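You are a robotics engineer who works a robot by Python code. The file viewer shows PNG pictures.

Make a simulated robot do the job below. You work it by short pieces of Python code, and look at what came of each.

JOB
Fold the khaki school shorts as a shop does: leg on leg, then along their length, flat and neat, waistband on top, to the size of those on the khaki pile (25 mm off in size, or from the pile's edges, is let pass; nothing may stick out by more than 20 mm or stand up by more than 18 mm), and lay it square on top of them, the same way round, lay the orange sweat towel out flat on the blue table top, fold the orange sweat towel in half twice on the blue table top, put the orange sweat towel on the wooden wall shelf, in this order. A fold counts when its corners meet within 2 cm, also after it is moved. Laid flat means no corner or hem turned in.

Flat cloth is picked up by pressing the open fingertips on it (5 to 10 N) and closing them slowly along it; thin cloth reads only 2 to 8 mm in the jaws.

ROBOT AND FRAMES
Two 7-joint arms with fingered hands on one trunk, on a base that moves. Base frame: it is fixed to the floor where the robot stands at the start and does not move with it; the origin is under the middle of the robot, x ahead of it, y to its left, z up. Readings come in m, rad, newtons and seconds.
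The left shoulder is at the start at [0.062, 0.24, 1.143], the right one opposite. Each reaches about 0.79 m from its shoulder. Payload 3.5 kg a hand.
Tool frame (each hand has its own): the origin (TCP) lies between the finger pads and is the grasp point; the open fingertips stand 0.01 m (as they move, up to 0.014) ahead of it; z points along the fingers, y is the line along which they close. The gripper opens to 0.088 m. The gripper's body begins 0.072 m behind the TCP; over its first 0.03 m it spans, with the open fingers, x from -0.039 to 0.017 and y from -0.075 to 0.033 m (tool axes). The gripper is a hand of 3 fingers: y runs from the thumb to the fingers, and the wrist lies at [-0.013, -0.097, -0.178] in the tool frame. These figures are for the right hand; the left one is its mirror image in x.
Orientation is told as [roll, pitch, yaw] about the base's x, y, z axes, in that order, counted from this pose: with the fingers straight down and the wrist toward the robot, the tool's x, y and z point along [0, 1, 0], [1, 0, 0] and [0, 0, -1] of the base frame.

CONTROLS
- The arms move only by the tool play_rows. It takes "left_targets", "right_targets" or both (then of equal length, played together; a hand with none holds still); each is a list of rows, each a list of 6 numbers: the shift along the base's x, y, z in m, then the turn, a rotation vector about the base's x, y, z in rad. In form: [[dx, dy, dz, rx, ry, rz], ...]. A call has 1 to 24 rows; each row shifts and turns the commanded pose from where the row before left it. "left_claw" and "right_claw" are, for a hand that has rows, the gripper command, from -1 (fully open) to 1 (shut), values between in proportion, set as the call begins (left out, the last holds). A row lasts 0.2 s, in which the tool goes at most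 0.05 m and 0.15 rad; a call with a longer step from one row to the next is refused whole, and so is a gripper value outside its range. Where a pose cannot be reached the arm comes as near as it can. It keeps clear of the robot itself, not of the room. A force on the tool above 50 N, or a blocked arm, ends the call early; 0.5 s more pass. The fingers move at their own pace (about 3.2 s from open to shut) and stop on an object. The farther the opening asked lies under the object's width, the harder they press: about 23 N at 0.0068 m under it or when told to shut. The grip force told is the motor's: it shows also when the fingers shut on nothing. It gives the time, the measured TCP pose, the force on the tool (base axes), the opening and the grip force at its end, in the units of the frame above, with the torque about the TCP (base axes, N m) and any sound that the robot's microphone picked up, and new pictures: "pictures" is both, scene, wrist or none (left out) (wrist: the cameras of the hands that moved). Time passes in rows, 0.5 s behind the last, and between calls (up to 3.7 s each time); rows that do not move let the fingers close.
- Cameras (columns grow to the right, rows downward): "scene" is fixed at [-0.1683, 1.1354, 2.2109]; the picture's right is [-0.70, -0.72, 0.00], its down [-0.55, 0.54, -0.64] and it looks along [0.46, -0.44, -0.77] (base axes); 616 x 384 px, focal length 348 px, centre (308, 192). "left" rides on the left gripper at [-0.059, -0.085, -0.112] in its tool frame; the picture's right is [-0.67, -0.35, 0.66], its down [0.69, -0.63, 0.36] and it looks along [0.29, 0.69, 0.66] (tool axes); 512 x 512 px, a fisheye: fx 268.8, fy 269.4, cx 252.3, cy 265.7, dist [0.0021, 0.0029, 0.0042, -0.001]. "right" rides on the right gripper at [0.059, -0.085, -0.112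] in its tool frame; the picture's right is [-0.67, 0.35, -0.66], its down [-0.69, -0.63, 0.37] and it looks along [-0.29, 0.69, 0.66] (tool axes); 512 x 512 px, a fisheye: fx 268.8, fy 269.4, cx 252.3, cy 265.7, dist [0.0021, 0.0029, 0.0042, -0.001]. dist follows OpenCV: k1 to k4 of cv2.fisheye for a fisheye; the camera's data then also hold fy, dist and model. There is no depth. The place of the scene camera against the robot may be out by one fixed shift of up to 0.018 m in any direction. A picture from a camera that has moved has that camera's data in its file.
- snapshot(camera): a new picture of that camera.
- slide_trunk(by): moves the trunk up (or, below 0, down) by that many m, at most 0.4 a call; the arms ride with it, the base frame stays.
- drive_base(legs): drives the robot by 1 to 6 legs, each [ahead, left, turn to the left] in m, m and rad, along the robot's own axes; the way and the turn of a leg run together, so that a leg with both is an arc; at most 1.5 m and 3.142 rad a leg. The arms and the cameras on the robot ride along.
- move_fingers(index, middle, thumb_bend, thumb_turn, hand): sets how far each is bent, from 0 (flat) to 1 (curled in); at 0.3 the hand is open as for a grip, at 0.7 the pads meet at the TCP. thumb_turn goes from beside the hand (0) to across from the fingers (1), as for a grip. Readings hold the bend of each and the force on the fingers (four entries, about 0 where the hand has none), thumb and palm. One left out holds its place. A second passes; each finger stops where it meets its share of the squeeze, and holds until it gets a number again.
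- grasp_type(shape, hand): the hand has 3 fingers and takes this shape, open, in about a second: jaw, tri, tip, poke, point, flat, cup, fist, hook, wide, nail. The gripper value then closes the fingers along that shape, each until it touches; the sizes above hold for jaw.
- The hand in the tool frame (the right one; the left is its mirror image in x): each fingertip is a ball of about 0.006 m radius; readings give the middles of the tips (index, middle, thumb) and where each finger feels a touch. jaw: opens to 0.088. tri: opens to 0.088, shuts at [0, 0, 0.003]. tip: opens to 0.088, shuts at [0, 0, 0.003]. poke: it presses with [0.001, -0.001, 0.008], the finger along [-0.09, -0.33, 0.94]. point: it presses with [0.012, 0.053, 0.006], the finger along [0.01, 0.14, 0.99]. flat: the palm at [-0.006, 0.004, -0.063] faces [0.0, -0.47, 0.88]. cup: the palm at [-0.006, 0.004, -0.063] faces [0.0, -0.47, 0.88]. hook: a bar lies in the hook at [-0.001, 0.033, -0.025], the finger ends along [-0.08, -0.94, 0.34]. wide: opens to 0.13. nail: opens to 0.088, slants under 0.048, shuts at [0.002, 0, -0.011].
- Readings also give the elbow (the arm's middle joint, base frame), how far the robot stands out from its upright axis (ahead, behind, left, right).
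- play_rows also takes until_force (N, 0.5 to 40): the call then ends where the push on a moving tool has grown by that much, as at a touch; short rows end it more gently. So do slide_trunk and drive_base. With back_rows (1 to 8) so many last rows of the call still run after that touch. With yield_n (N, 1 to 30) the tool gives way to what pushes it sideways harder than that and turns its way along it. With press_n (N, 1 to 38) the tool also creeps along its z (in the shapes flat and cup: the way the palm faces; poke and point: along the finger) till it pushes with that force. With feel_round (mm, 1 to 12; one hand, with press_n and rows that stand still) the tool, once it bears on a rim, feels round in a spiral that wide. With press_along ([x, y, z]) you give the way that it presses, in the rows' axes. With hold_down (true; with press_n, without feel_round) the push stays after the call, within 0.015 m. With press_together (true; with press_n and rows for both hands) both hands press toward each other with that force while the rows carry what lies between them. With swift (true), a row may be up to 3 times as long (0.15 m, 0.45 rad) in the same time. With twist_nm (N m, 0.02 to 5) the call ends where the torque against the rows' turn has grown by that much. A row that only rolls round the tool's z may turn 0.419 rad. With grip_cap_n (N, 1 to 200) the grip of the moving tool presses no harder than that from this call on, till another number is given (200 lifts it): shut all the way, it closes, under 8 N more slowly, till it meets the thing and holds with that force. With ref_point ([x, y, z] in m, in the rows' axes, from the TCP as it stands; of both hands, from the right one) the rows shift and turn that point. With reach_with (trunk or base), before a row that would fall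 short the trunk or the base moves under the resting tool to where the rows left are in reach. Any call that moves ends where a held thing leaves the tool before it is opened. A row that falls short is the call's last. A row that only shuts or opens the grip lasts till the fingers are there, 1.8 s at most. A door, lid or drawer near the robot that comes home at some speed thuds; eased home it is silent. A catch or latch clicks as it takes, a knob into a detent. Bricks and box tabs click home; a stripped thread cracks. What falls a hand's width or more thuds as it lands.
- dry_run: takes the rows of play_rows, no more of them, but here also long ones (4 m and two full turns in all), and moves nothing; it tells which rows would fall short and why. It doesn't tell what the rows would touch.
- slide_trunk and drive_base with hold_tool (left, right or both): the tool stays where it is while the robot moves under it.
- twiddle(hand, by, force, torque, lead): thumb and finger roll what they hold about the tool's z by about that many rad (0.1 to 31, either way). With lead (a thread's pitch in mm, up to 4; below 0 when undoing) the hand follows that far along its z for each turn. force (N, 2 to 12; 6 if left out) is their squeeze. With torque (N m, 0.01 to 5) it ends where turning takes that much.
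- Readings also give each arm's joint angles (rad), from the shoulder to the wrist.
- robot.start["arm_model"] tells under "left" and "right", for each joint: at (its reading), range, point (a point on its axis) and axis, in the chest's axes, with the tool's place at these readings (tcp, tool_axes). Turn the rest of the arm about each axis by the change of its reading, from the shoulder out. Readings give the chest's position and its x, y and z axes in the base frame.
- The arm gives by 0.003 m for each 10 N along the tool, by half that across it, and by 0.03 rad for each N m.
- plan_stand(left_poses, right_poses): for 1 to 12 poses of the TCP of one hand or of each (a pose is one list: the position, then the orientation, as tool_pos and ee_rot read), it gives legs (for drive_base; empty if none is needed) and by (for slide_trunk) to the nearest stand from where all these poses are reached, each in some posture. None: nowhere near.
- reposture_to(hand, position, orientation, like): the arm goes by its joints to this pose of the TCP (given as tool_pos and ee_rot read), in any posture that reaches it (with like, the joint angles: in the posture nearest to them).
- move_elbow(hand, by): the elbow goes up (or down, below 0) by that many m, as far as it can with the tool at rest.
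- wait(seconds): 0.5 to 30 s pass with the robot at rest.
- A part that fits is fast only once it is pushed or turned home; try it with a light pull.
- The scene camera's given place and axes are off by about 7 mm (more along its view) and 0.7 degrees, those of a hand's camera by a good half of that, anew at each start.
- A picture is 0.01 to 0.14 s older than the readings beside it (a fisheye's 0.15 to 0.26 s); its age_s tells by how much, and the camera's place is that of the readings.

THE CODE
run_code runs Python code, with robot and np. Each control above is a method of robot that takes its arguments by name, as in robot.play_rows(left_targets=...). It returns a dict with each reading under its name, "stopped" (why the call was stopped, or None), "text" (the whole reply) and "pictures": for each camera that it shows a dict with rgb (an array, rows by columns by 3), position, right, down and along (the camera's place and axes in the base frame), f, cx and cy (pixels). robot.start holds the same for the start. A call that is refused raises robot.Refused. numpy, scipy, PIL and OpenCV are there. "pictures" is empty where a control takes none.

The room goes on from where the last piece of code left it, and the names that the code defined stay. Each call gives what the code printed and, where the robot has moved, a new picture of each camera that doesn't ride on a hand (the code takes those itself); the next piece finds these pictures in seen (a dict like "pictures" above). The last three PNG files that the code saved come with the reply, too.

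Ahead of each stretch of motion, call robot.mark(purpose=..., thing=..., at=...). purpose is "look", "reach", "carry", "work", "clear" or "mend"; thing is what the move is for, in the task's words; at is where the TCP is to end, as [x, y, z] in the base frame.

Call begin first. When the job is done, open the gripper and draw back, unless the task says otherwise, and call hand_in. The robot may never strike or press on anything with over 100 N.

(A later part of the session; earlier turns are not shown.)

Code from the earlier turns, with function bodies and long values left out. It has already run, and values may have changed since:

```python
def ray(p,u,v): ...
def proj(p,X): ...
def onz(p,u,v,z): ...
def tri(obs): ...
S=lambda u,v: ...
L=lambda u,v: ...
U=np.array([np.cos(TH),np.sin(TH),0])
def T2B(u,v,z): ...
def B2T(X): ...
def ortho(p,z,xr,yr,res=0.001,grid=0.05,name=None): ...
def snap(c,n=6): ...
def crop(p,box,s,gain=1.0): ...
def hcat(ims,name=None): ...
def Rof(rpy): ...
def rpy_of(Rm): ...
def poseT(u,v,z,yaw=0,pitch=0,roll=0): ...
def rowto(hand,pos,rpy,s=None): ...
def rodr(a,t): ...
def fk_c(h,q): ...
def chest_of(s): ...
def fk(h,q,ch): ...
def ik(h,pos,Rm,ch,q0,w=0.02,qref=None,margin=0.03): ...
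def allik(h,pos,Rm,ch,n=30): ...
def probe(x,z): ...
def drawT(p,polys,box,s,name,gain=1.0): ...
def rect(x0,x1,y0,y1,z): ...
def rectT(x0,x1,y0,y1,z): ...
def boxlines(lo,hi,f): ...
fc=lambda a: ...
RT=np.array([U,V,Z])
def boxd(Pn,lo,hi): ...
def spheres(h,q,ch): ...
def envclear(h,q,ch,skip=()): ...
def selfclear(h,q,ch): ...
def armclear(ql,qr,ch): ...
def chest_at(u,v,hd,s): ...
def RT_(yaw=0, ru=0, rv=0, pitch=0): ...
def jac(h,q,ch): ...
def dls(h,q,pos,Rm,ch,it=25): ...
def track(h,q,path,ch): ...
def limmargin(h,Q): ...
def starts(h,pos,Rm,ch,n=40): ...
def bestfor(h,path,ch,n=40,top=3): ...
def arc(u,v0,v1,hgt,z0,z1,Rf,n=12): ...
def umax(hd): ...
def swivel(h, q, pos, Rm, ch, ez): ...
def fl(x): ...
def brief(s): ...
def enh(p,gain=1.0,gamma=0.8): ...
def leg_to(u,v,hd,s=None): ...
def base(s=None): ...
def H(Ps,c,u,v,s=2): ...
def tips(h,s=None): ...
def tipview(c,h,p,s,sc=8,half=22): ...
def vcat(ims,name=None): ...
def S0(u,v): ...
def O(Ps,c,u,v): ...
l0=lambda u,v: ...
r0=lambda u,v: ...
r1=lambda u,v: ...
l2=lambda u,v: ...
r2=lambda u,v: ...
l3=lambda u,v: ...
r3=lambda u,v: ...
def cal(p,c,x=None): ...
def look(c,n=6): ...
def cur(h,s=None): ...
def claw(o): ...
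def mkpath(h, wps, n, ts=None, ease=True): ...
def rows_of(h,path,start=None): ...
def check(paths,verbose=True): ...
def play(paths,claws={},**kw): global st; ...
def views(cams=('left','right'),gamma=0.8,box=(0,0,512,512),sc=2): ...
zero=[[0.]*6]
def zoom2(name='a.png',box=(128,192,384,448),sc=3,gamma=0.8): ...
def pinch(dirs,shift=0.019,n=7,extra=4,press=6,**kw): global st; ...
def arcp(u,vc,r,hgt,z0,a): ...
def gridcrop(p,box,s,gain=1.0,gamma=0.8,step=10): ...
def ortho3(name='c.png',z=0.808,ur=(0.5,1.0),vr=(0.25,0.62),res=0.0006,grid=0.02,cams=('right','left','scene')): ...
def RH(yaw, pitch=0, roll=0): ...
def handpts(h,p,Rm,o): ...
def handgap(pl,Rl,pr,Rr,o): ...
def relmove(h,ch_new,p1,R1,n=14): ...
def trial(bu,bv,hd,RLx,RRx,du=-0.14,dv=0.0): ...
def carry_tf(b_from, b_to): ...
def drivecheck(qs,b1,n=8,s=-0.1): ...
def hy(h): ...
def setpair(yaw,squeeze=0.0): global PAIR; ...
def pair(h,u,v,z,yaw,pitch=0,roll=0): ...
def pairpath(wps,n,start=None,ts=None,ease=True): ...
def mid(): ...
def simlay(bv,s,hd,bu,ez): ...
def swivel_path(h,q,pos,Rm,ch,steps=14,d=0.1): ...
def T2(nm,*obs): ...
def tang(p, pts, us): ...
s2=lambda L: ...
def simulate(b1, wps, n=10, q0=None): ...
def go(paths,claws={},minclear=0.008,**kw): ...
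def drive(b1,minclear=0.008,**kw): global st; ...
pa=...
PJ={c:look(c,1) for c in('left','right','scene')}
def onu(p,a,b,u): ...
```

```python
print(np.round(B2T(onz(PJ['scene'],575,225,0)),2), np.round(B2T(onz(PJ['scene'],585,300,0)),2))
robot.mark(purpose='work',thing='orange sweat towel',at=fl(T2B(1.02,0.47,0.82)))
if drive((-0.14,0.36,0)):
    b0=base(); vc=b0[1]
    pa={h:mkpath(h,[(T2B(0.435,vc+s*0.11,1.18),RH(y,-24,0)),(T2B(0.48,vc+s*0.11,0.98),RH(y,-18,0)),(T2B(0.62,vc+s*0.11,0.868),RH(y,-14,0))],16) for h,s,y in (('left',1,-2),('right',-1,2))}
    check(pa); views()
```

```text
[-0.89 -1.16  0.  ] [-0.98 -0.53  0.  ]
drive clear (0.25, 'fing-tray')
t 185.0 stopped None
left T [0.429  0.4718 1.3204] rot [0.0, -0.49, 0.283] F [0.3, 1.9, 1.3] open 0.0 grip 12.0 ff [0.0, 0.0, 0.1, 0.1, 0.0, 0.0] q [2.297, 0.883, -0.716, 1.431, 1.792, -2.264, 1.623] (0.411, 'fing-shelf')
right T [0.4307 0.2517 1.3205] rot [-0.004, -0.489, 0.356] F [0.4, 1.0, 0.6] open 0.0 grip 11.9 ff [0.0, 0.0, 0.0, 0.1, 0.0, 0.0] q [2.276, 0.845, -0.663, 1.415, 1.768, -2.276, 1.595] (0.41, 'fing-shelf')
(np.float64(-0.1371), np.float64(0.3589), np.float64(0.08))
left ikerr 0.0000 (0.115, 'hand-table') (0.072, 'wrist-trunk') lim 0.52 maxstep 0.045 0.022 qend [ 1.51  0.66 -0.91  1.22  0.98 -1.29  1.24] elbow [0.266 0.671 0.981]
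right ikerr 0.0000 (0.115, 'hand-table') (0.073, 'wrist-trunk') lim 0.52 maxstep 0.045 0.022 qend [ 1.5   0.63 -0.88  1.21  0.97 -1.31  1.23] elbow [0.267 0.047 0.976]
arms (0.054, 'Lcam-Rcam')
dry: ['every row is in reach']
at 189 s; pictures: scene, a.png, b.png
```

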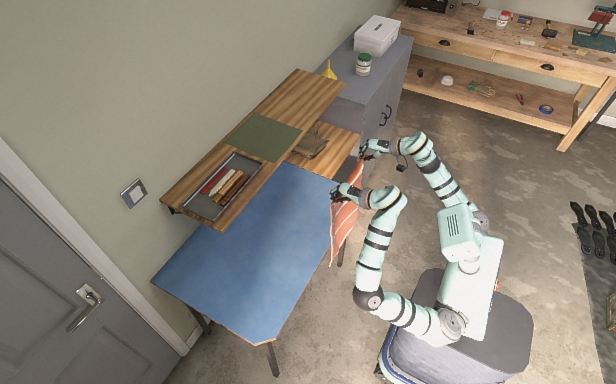

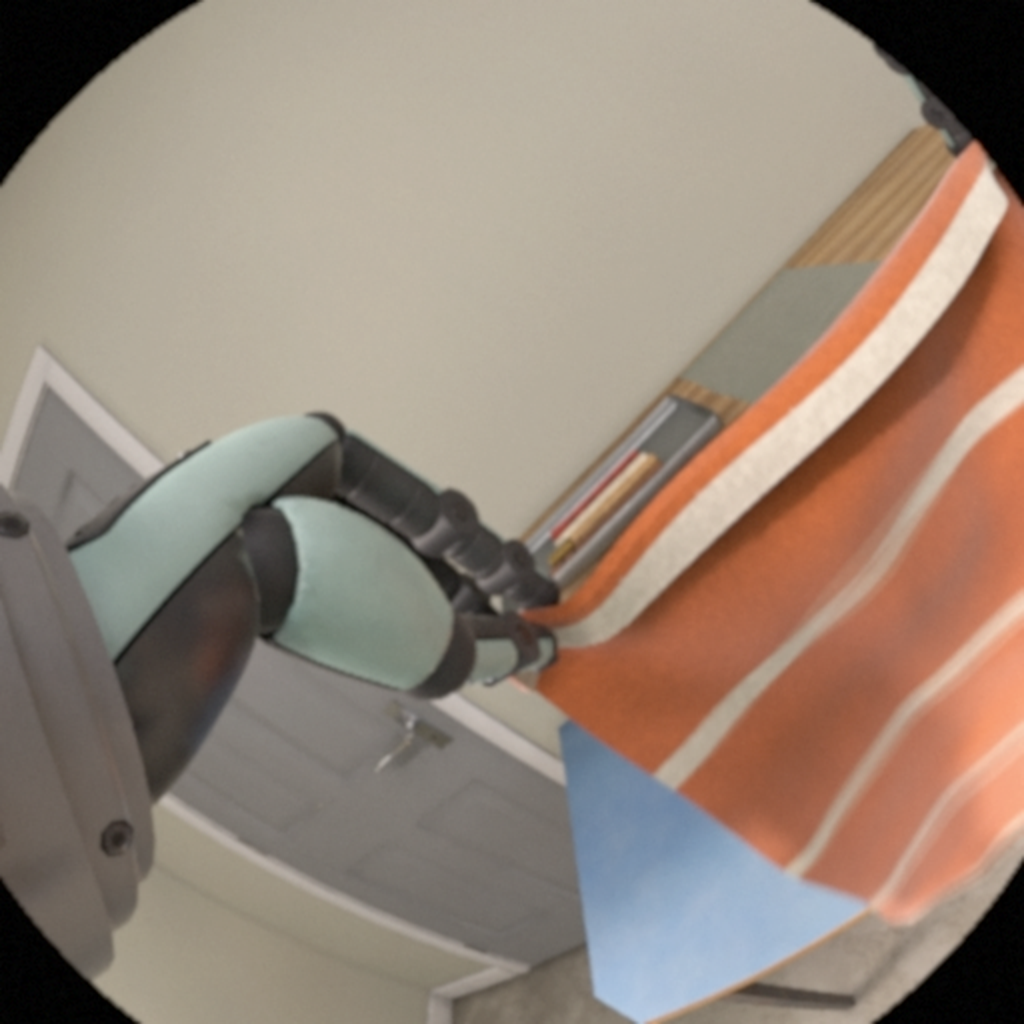

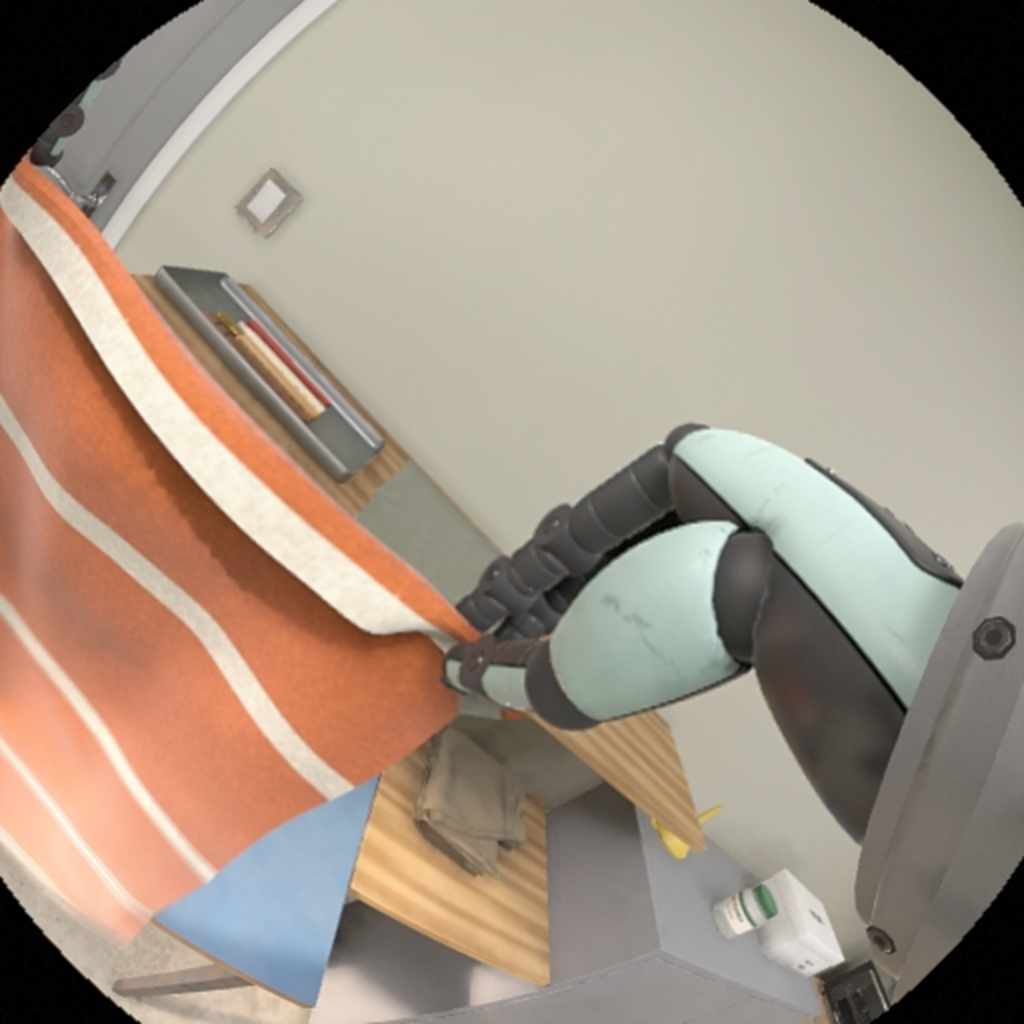

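```python
pa={h:mkpath(h,[(T2B(0.435,vc+s*0.111,1.18),RH(y,-24,0)),(T2B(0.48,vc+s*0.111,0.98),RH(y,-18,0)),(T2B(0.625,vc+s*0.111,0.866),RH(y,-14,0))],18) for h,s,y in (('left',1,-2),('right',-1,2))}
if go(pa):
    if drive((0.205,vc,0)):
        views()
        ortho3('c.png',z=0.804,ur=(0.44,1.1),vr=(0.17,0.55),res=0.00062,grid=0.02)
```

```text
left ikerr 0.0000 (0.113, 'hand-table') (0.072, 'wrist-trunk') lim 0.51 maxstep 0.040 0.020 qend [ 1.51  0.65 -0.91  1.19  0.98 -1.27  1.22] elbow [0.267 0.668 0.982]
right ikerr 0.0000 (0.113, 'hand-table') (0.073, 'wrist-trunk') lim 0.52 maxstep 0.040 0.020 qend [ 1.51  0.62 -0.88  1.18  0.96 -1.29  1.21] elbow [0.268 0.05  0.977]
arms (0.056, 'Lcam-Rcam')
dry: ['every row is in reach']
t 193.2 stopped None
left T [0.6253 0.4709 0.8659] rot [0.002, -0.248, 0.27] F [0.3, -1.4, 0.4] open 0.0 grip 11.7 ff [0.1, 0.0, 0.1, 0.1, 0.0, 0.0] q [1.515, 0.651, -0.913, 1.208, 0.977, -1.288, 1.236] (0.115, 'hand-table')
right T [0.6253 0.2489 0.8654] rot [-0.002, -0.248, 0.34] F [-1.2, 0.4, -0.1] open 0.0 grip 11.7 ff [0.0, 0.0, 0.1, 0.0, 0.0, 0.0] q [1.497, 0.63, -0.873, 1.203, 0.956, -1.304, 1.218] (0.114, 'hand-table')
  >> left joints allow a turn about the tool's z of: [1.222, -1.047]
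  >> right joints allow a turn about the tool's z of: [1.047, -1.222]
drive clear (0.027, 'wrist-shelf')
t 196.3 stopped None
left T [0.9714 0.468  0.8643] rot [0.002, -0.246, 0.269] F [-0.4, -1.6, 1.4] open 0.0 grip 12.1 ff [0.1, 0.0, 0.0, 0.0, 0.0, 0.0] q [1.515, 0.649, -0.913, 1.206, 0.976, -1.286, 1.236] (0.028, 'wrist-shelf')
right T [0.9708 0.246  0.8644] rot [-0.002, -0.244, 0.339] F [-0.7, 2.1, 0.6] open 0.0 grip 11.9 ff [0.0, 0.0, 0.0, 0.0, 0.0, 0.1] q [1.499, 0.63, -0.873, 1.201, 0.96, -1.306, 1.215] (0.028, 'wrist-shelf')
(np.float64(0.203), np.float64(0.3581), np.float64(0.02))
at 197 s; pictures: scene, a.png, b.png, c.png
```

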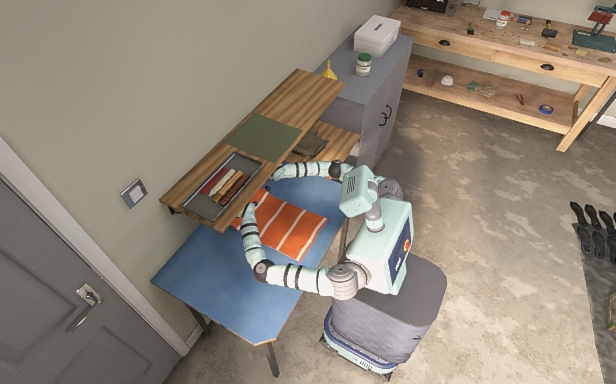

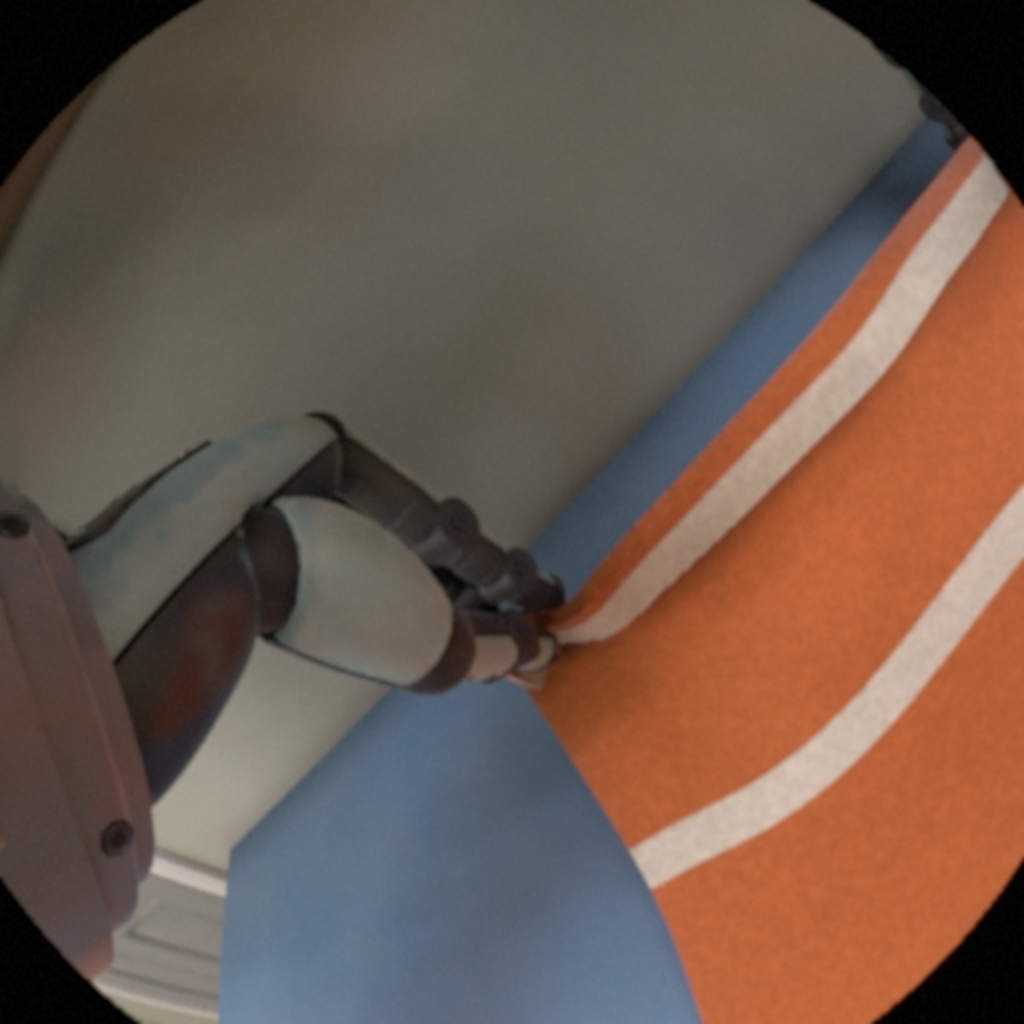

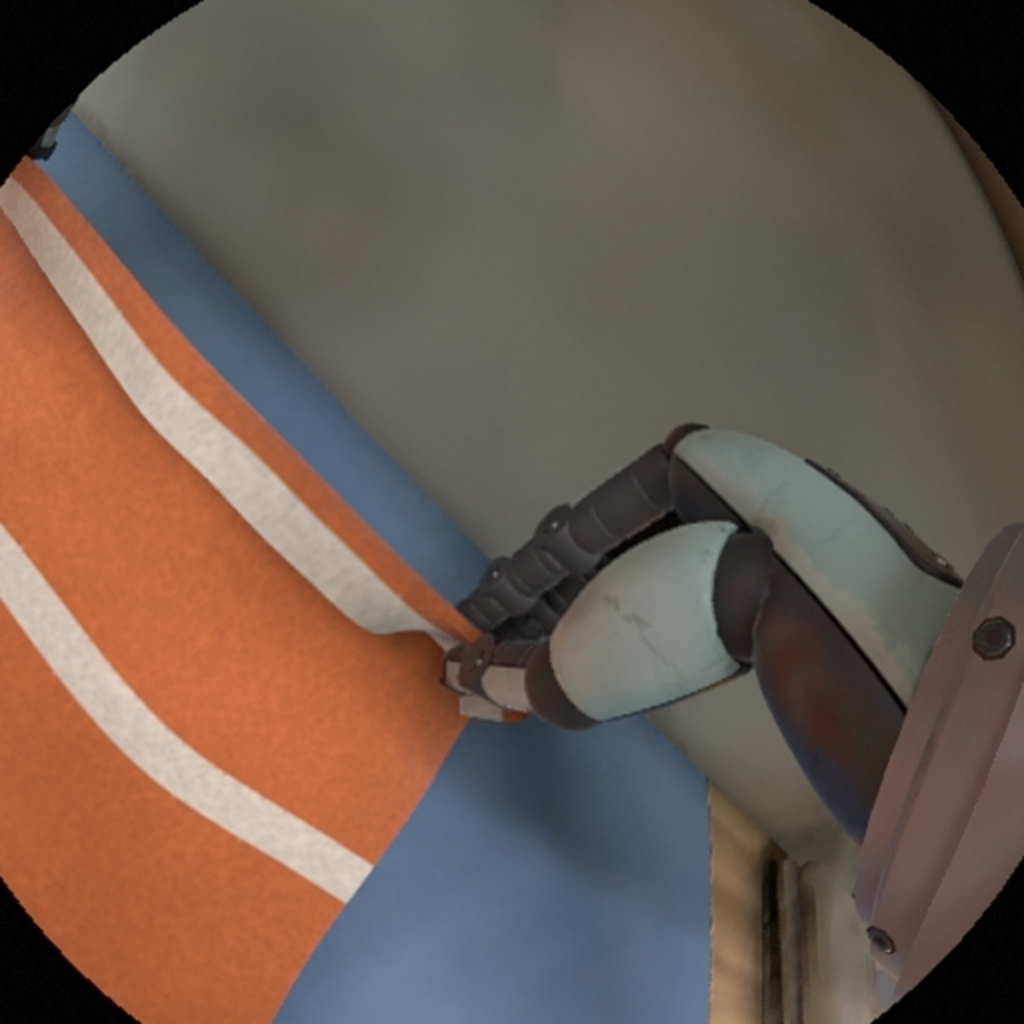

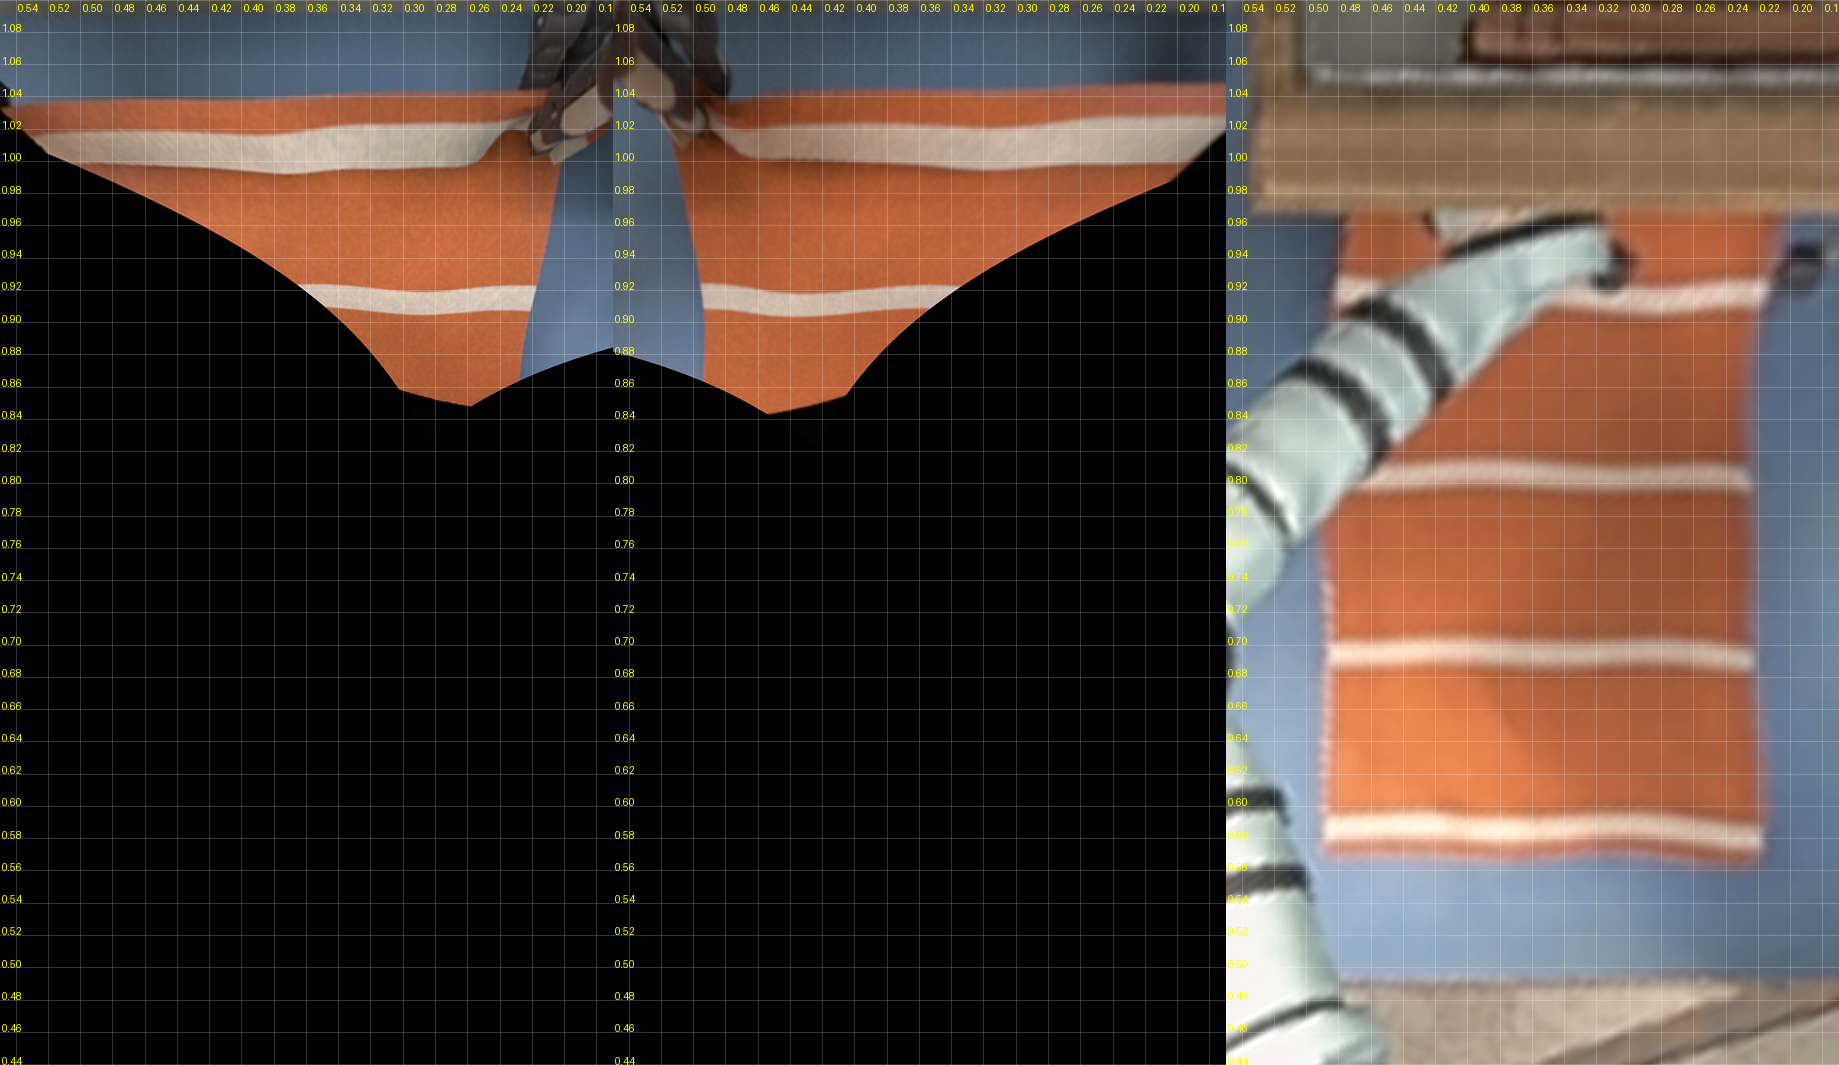

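```python
st=robot.drive_base(legs=[leg_to(0.258,0.358,0)],hold_tool='both'); brief(st); print(base())
if st['stopped'] is None:
    vl,vr=0.468,0.246
    pa={h:mkpath(h,[(T2B(0.996,v,0.832),RH(y,-5,0))],5) for h,v,y in (('left',vl,-3),('right',vr,3))}
    if go(pa):
        robot.mark(purpose='clear',thing='orange sweat towel',at=fl(T2B(1.018,vl,0.845)))
        pa={h:[cur(h)]*2+mkpath(h,[(T2B(1.014,v,0.835),RH(y,-3,0)),(T2B(1.019,v,0.848),RH(y,-4,0))],8,ease=False) for h,v,y in (('left',vl,-3),('right',vr,3))}
        go(pa,{'left':0.05,'right':0.05}); views()
```

```text
t 198.6 stopped None
left T [0.9707 0.4687 0.8646] rot [0.002, -0.248, 0.269] F [-0.2, 0.0, 0.6] open 0.0 grip 12.0 ff [0.1, 0.0, 0.0, 0.1, 0.0, 0.1] q [1.419, 0.752, -0.887, 1.531, 0.991, -1.477, 1.429] (0.028, 'wrist-shelf')
right T [0.97   0.2463 0.8644] rot [-0.002, -0.244, 0.339] F [0.5, 1.3, 0.2] open 0.0 grip 11.8 ff [0.1, 0.0, 0.1, 0.1, 0.1, 0.1] q [1.4, 0.726, -0.845, 1.527, 0.979, -1.499, 1.408] (0.028, 'wrist-shelf')
(np.float64(0.2612), np.float64(0.3572), np.float64(-0.15))
left ikerr 0.0004 (0.032, 'wrist-shelf') (0.173, 'upper-trunk') lim 1.03 maxstep 0.011 0.042 qend [ 1.48  0.65 -0.9   1.22  1.13 -1.39  1.21] elbow [0.666 0.67  0.971]
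right ikerr 0.0000 (0.032, 'wrist-shelf') (0.174, 'upper-trunk') lim 1.02 maxstep 0.011 0.041 qend [ 1.47  0.62 -0.86  1.21  1.1  -1.41  1.19] elbow [0.665 0.046 0.965]
arms (0.057, 'Lcam-Rcam')
dry: ['every row is in reach']
t 200.7 stopped None
left T [0.9973 0.4679 0.8327] rot [0.0, -0.089, 0.253] F [-0.2, -2.5, -0.1] open 0.0 grip 12.3 ff [0.1, 0.0, 0.1, 0.1, 0.0, 0.0] q [1.48, 0.642, -0.897, 1.22, 1.124, -1.4, 1.213] (0.04, 'wrist-shelf')
right T [0.9958 0.2464 0.8323] rot [-0.004, -0.089, 0.356] F [-0.7, 0.4, 1.7] open 0.0 grip 12.1 ff [0.0, 0.0, 0.1, 0.1, 0.1, 0.1] q [1.461, 0.625, -0.857, 1.223, 1.103, -1.424, 1.199] (0.041, 'wrist-shelf')
  >> left joints allow a turn about the tool's z of: [1.222, -1.222]
  >> right joints allow a turn about the tool's z of: [1.222, -1.222]
left ikerr 0.0003 (0.025, 'wrist-shelf') (0.164, 'upper-trunk') lim 0.98 maxstep 0.005 0.008 qend [ 1.55  0.59 -0.89  1.04  1.17 -1.36  1.09] elbow [0.675 0.647 0.986]
right ikerr 0.0003 (0.025, 'wrist-shelf') (0.165, 'upper-trunk') lim 0.96 maxstep 0.005 0.008 qend [ 1.54  0.56 -0.85  1.02  1.14 -1.38  1.08] elbow [0.674 0.069 0.981]
arms (0.058, 'Lcam-Rcam')
dry: ['every row is in reach']
t 203.9 stopped None
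left T [1.0186 0.4688 0.8478] rot [0.0, -0.063, 0.253] F [-0.9, 0.9, -2.0] open 0.0496 grip 0.2 ff [0.0, 0.1, 0.0, 0.0, 0.1, 0.1] q [1.552, 0.586, -0.88, 1.044, 1.173, -1.379, 1.096] (0.022, 'wrist-shelf')
right T [1.0192 0.2454 0.8481] rot [0.0, -0.068, 0.356] F [-0.3, 0.0, 0.5] open 0.0484 grip 0.1 ff [0.0, 0.1, 0.0, 0.0, 0.0, 0.0] q [1.538, 0.569, -0.838, 1.04, 1.145, -1.388, 1.079] (0.023, 'wrist-shelf')
  >> left joints allow a turn about the tool's z of: [0.873, -0.873]
  >> right joints allow a turn about the tool's z of: [0.873, -0.873]
at 204 s; pictures: scene, a.png, b.png
```

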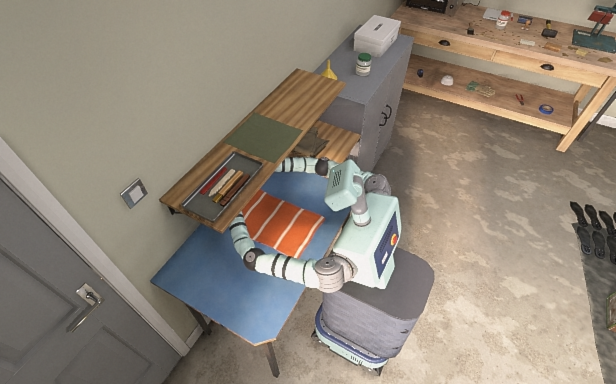

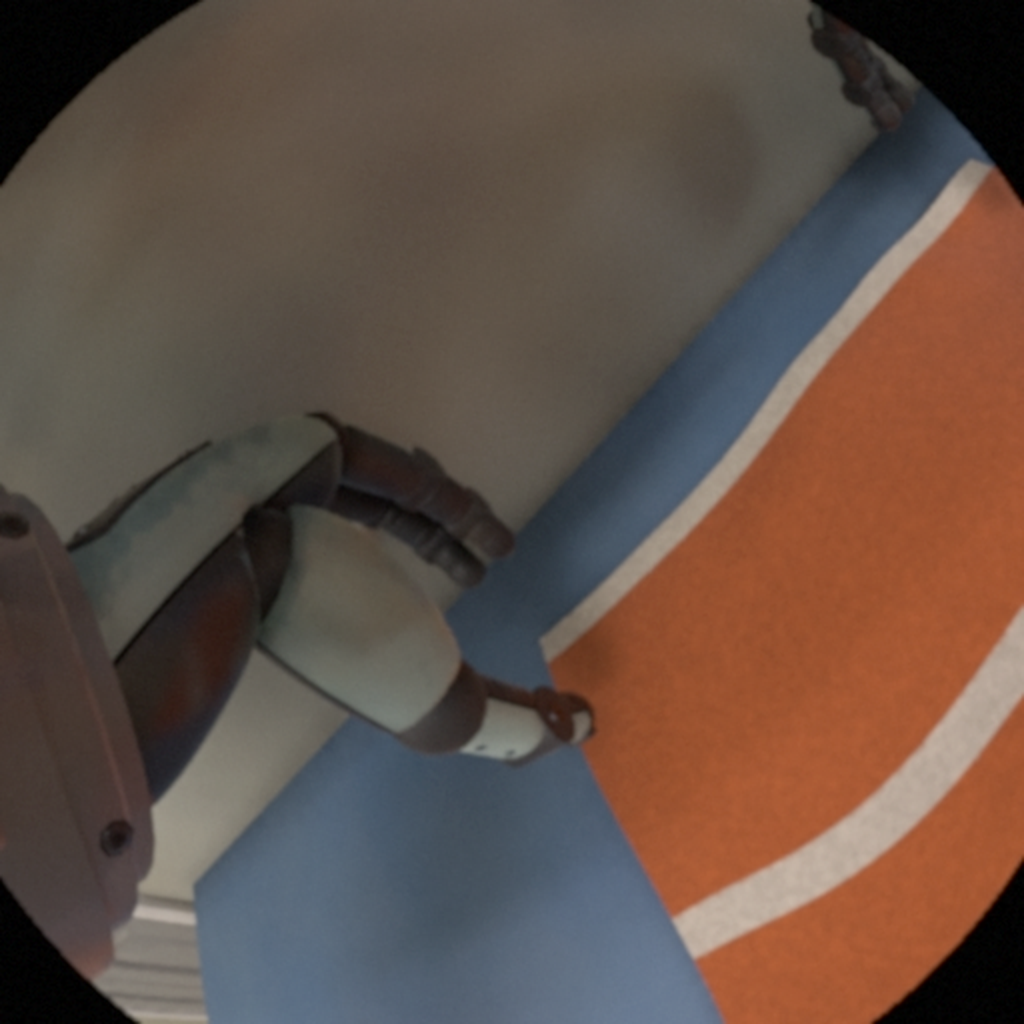

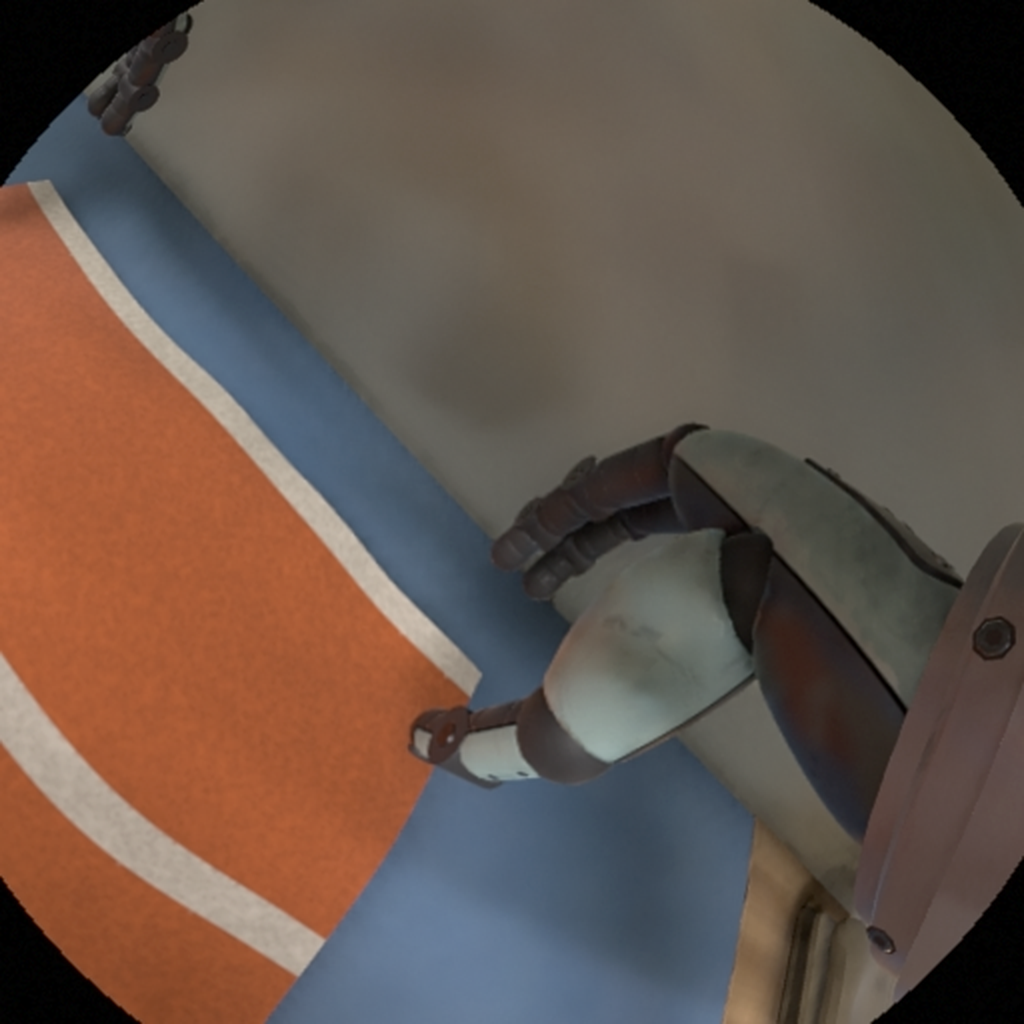

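```python
PK={c:look(c,12) for c in('left','right')}; PK['scene']=look('scene',24)
T2('far left',H(PK,'left',540,641),H(PK,'right',50,180))
T2('far right',H(PK,'left',972,158),H(PK,'right',482,676))
ims=[ortho(enh(PK[c],1.3),0.804,(0.88,1.08),(0.19,0.53),res=0.0004,grid=0.01) for c in ('left','right')]
hcat(ims,'a.png')
ortho(enh(PK['scene'],1.0,1.0),0.804,(0.5,1.0),(0.17,0.55),res=0.0004,grid=0.02,name='b.png')
gridcrop(PK['scene'],(235,185,335,270),12,gain=1.0,gamma=1.0).save('c.png')
```

```text
far left [1.045 0.486 0.803] [0.0001 0.0001]
far right [1.034 0.222 0.814] [0.0003 0.0003]
at 204 s; pictures: a.png, b.png, c.png
```

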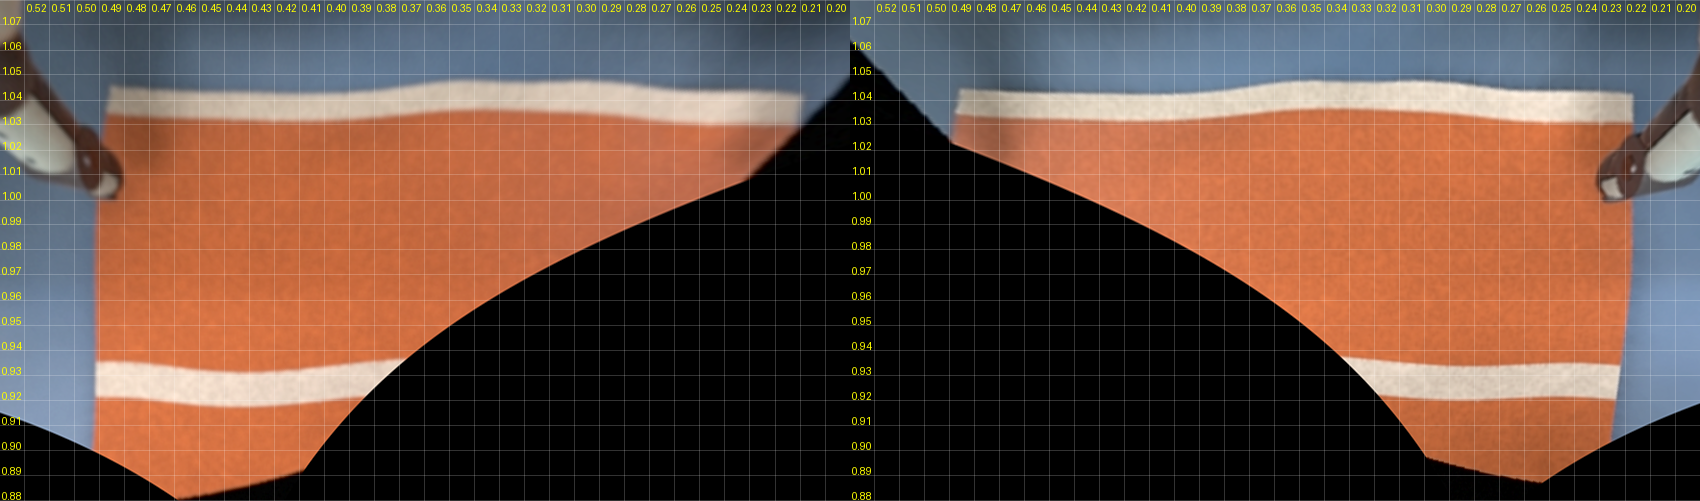

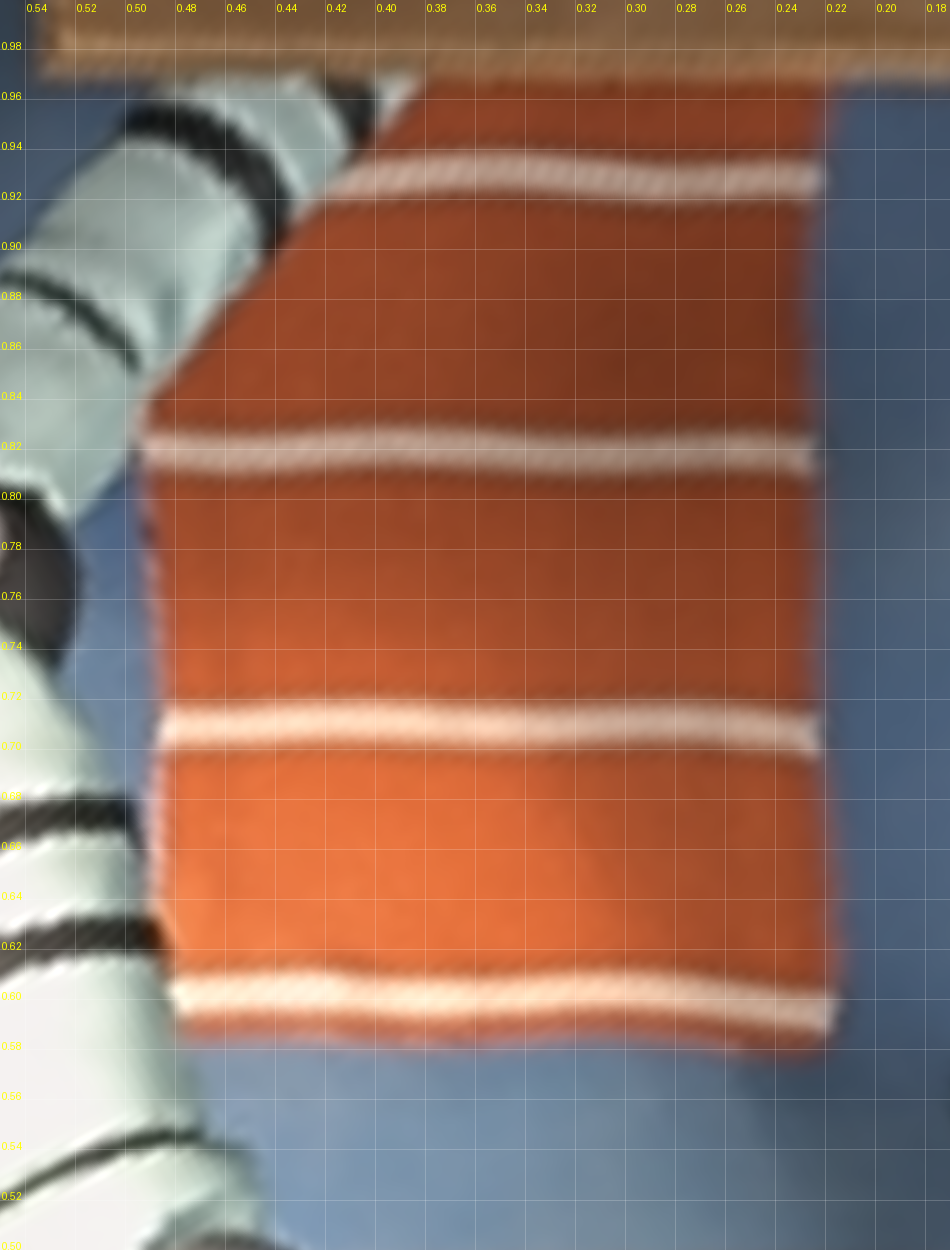

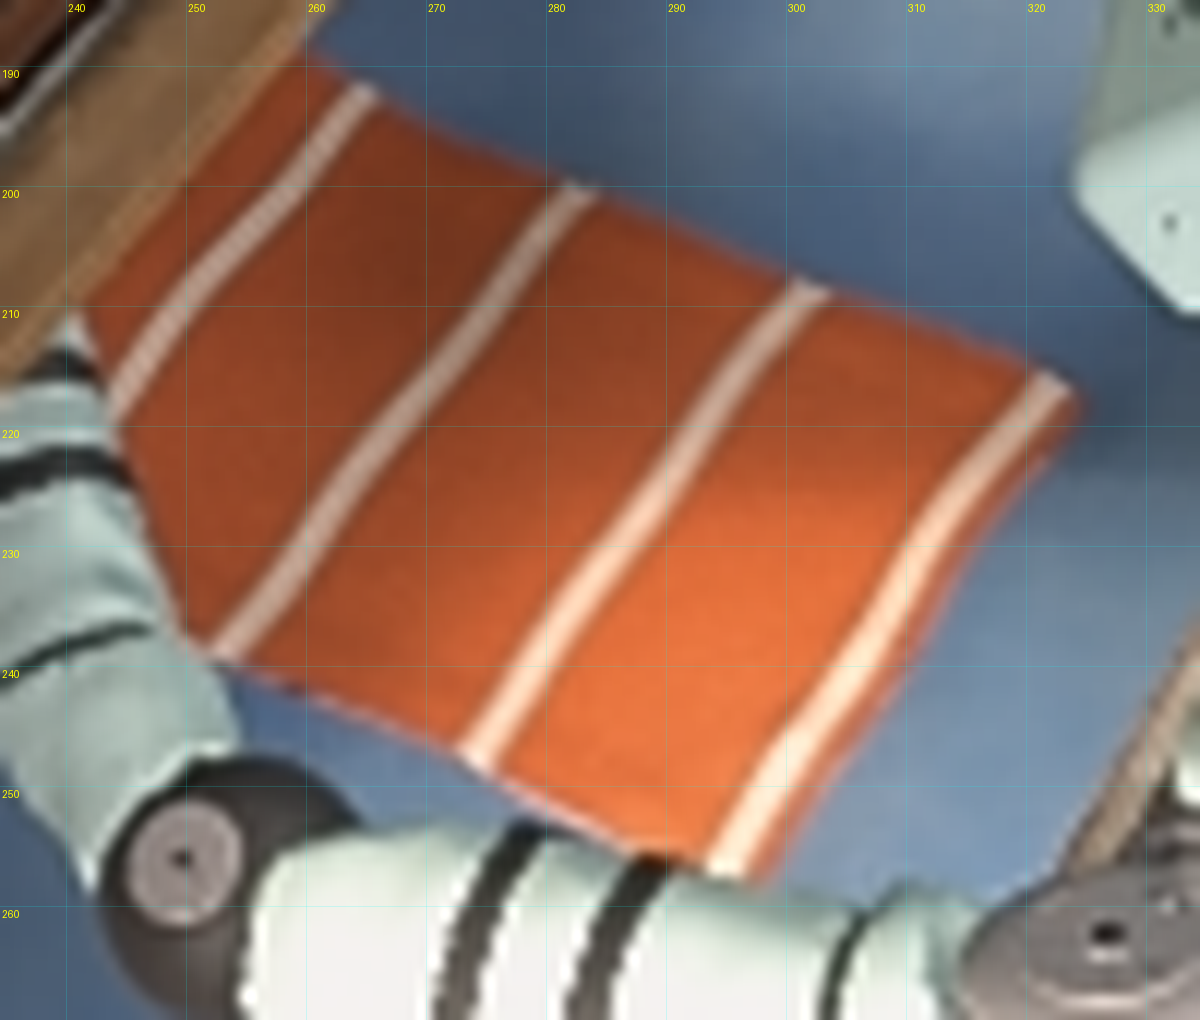

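```python
st=robot.wait(seconds=1.5)
robot.mark(purpose='reach',thing='orange sweat towel',at=fl(T2B(1.033,0.465,0.812)))
pa={'left':mkpath('left',[(T2B(1.033,0.465,0.8135),RH(-4,2,0))],5),
    'right':mkpath('right',[(T2B(1.031,0.244,0.8135),RH(4,2,0))],5)}
for h in pa:
    X,r=handpts(h,*pa[h][-1],0.04); print(h,np.round(((X@RT.T)[:,0]+r).max(),3))
if go(pa,{'left':0.038,'right':0.038}):
    st=robot.play_rows(left_targets=zero*4,right_targets=zero*4,press_n=6); brief(st)
    for h in ('left','right'): print(h,np.round([B2T(t) for t in tips(h)],3).tolist())
    views(box=(128,192,384,448),sc=3)
```

```text
left 1.086
right 1.084
left ikerr 0.0001 (0.013, 'fing-wall') (0.148, 'upper-trunk') lim 0.65 maxstep 0.010 0.026 qend [ 1.61  0.44 -0.88  0.69  1.23 -1.27  0.86] elbow [0.681 0.6   0.989]
right ikerr 0.0001 (0.015, 'fing-wall') (0.151, 'upper-trunk') lim 0.67 maxstep 0.009 0.027 qend [ 1.59  0.44 -0.84  0.71  1.2  -1.3   0.86] elbow [0.679 0.108 0.985]
arms (0.059, 'Lcam-Rcam')
dry: ['every row is in reach']
t 207.5 stopped None
left T [1.0328 0.4648 0.8129] rot [0.002, 0.031, 0.229] F [-0.8, -0.5, 1.5] open 0.0377 grip 0.0 ff [0.1, 0.0, 0.0, 0.0, 0.0, 0.0] q [1.6, 0.45, -0.871, 0.719, 1.223, -1.286, 0.871] (0.015, 'fing-wall')
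right T [1.0316 0.2447 0.8137] rot [0.004, 0.035, 0.375] F [0.3, 1.5, 0.7] open 0.0383 grip 0.1 ff [0.1, 0.0, 0.0, 0.1, 0.1, 0.1] q [1.587, 0.45, -0.827, 0.728, 1.204, -1.307, 0.866] (0.016, 'fing-wall')
  >> left joints allow a turn about the tool's z of: [0.524, -0.524]
  >> right joints allow a turn about the tool's z of: [0.524, -0.524]
t 208.8 stopped None
left T [1.0323 0.4643 0.811 ] rot [0.0, 0.031, 0.229] F [-0.3, 0.0, 4.5] open 0.038 grip 0.0 ff [0.1, 0.0, 0.1, 0.0, 0.0, 0.0] q [1.6, 0.443, -0.871, 0.705, 1.222, -1.279, 0.864] (0.016, 'fing-wall')
right T [1.0304 0.2445 0.8114] rot [0.003, 0.037, 0.375] F [1.0, 1.1, 6.5] open 0.0368 grip 0.0 ff [0.1, 0.0, 0.0, 0.0, 0.1, 0.1] q [1.583, 0.447, -0.827, 0.723, 1.203, -1.304, 0.862] (0.017, 'fing-wall')
  >> left_mean force: [-0.39, -0.24, 3.36]
  >> right_mean force: [0.49, 0.92, 4.0]
  >> left joints allow a turn about the tool's z of: [0.524, -0.524]
  >> right joints allow a turn about the tool's z of: [0.524, -0.524]
left [[1.057, 0.458, 0.807], [1.058, 0.472, 0.807], [1.007, 0.465, 0.81]]
right [[1.055, 0.251, 0.808], [1.056, 0.237, 0.808], [1.006, 0.242, 0.809]]
at 209 s; pictures: scene, a.png, b.png
```

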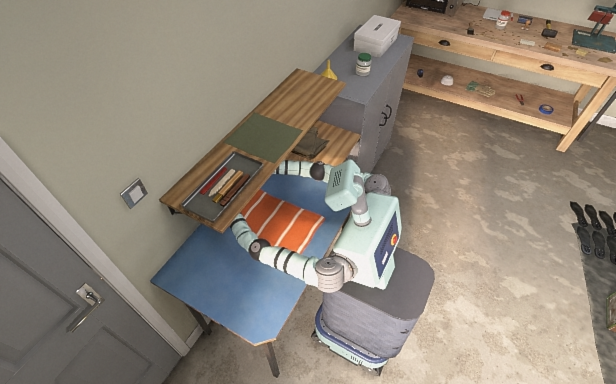

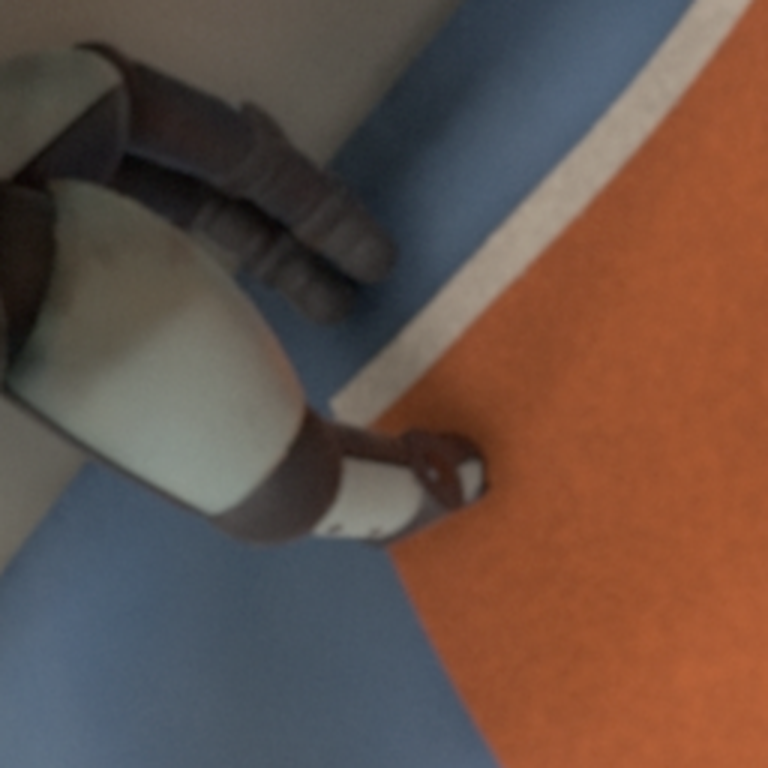

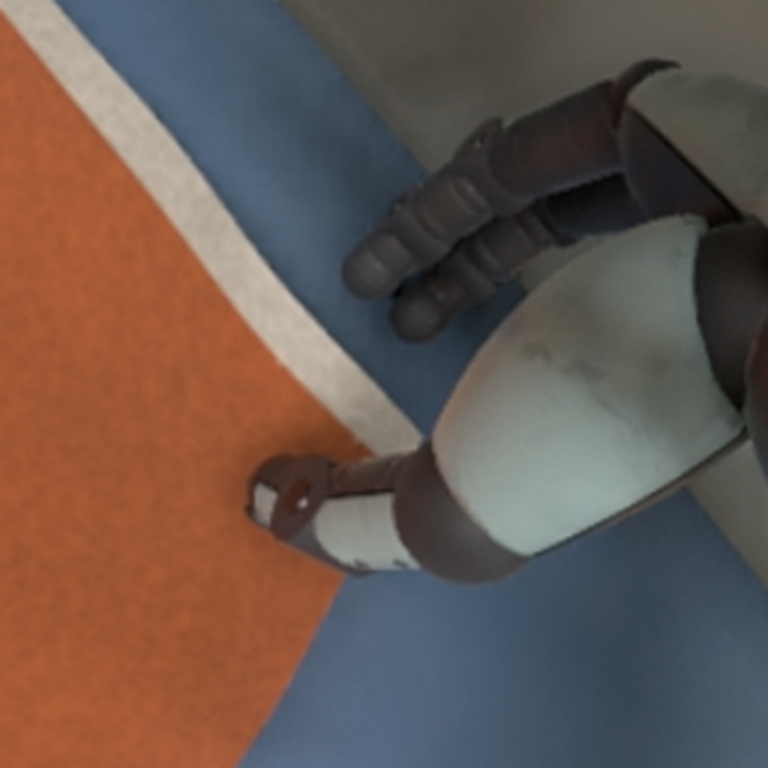

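```python
pinch({'left':-hy('left'),'right':-hy('right')},shift=0.015,n=6,extra=4,press=7,grip_cap_n=11)
for h in ('left','right'): print(h,np.round([B2T(t) for t in tips(h)],3).tolist())
views(box=(128,192,384,448),sc=3)
```

```text
t 211.3 stopped None
left T [1.0167 0.4647 0.8114] rot [0.0, 0.031, 0.229] F [-0.1, -0.6, 5.5] open 0.0055 grip 11.0 ff [0.0, 0.1, 0.1, 0.0, 0.0, 0.0] q [1.55, 0.504, -0.871, 0.874, 1.216, -1.346, 0.967] (0.031, 'fing-wall')
right T [1.0147 0.2444 0.8124] rot [0.005, 0.035, 0.375] F [0.7, 1.1, 6.5] open 0.0 grip 10.9 ff [0.0, 0.1, 0.0, 0.0, 0.0, 0.0] q [1.531, 0.506, -0.827, 0.892, 1.201, -1.372, 0.963] (0.033, 'fing-wall')
  >> left_mean force: [0.11, 0.21, 7.33]
  >> right_mean force: [1.5, 0.92, 7.4]
  >> left joints allow a turn about the tool's z of: [0.698, -0.698]
  >> right joints allow a turn about the tool's z of: [0.698, -0.698]
left [[1.018, 0.46, 0.809], [1.023, 0.473, 0.81], [1.005, 0.466, 0.809]]
right [[1.019, 0.248, 0.808], [1.018, 0.236, 0.808], [1.007, 0.242, 0.808]]
at 211 s; pictures: scene, a.png, b.png
```

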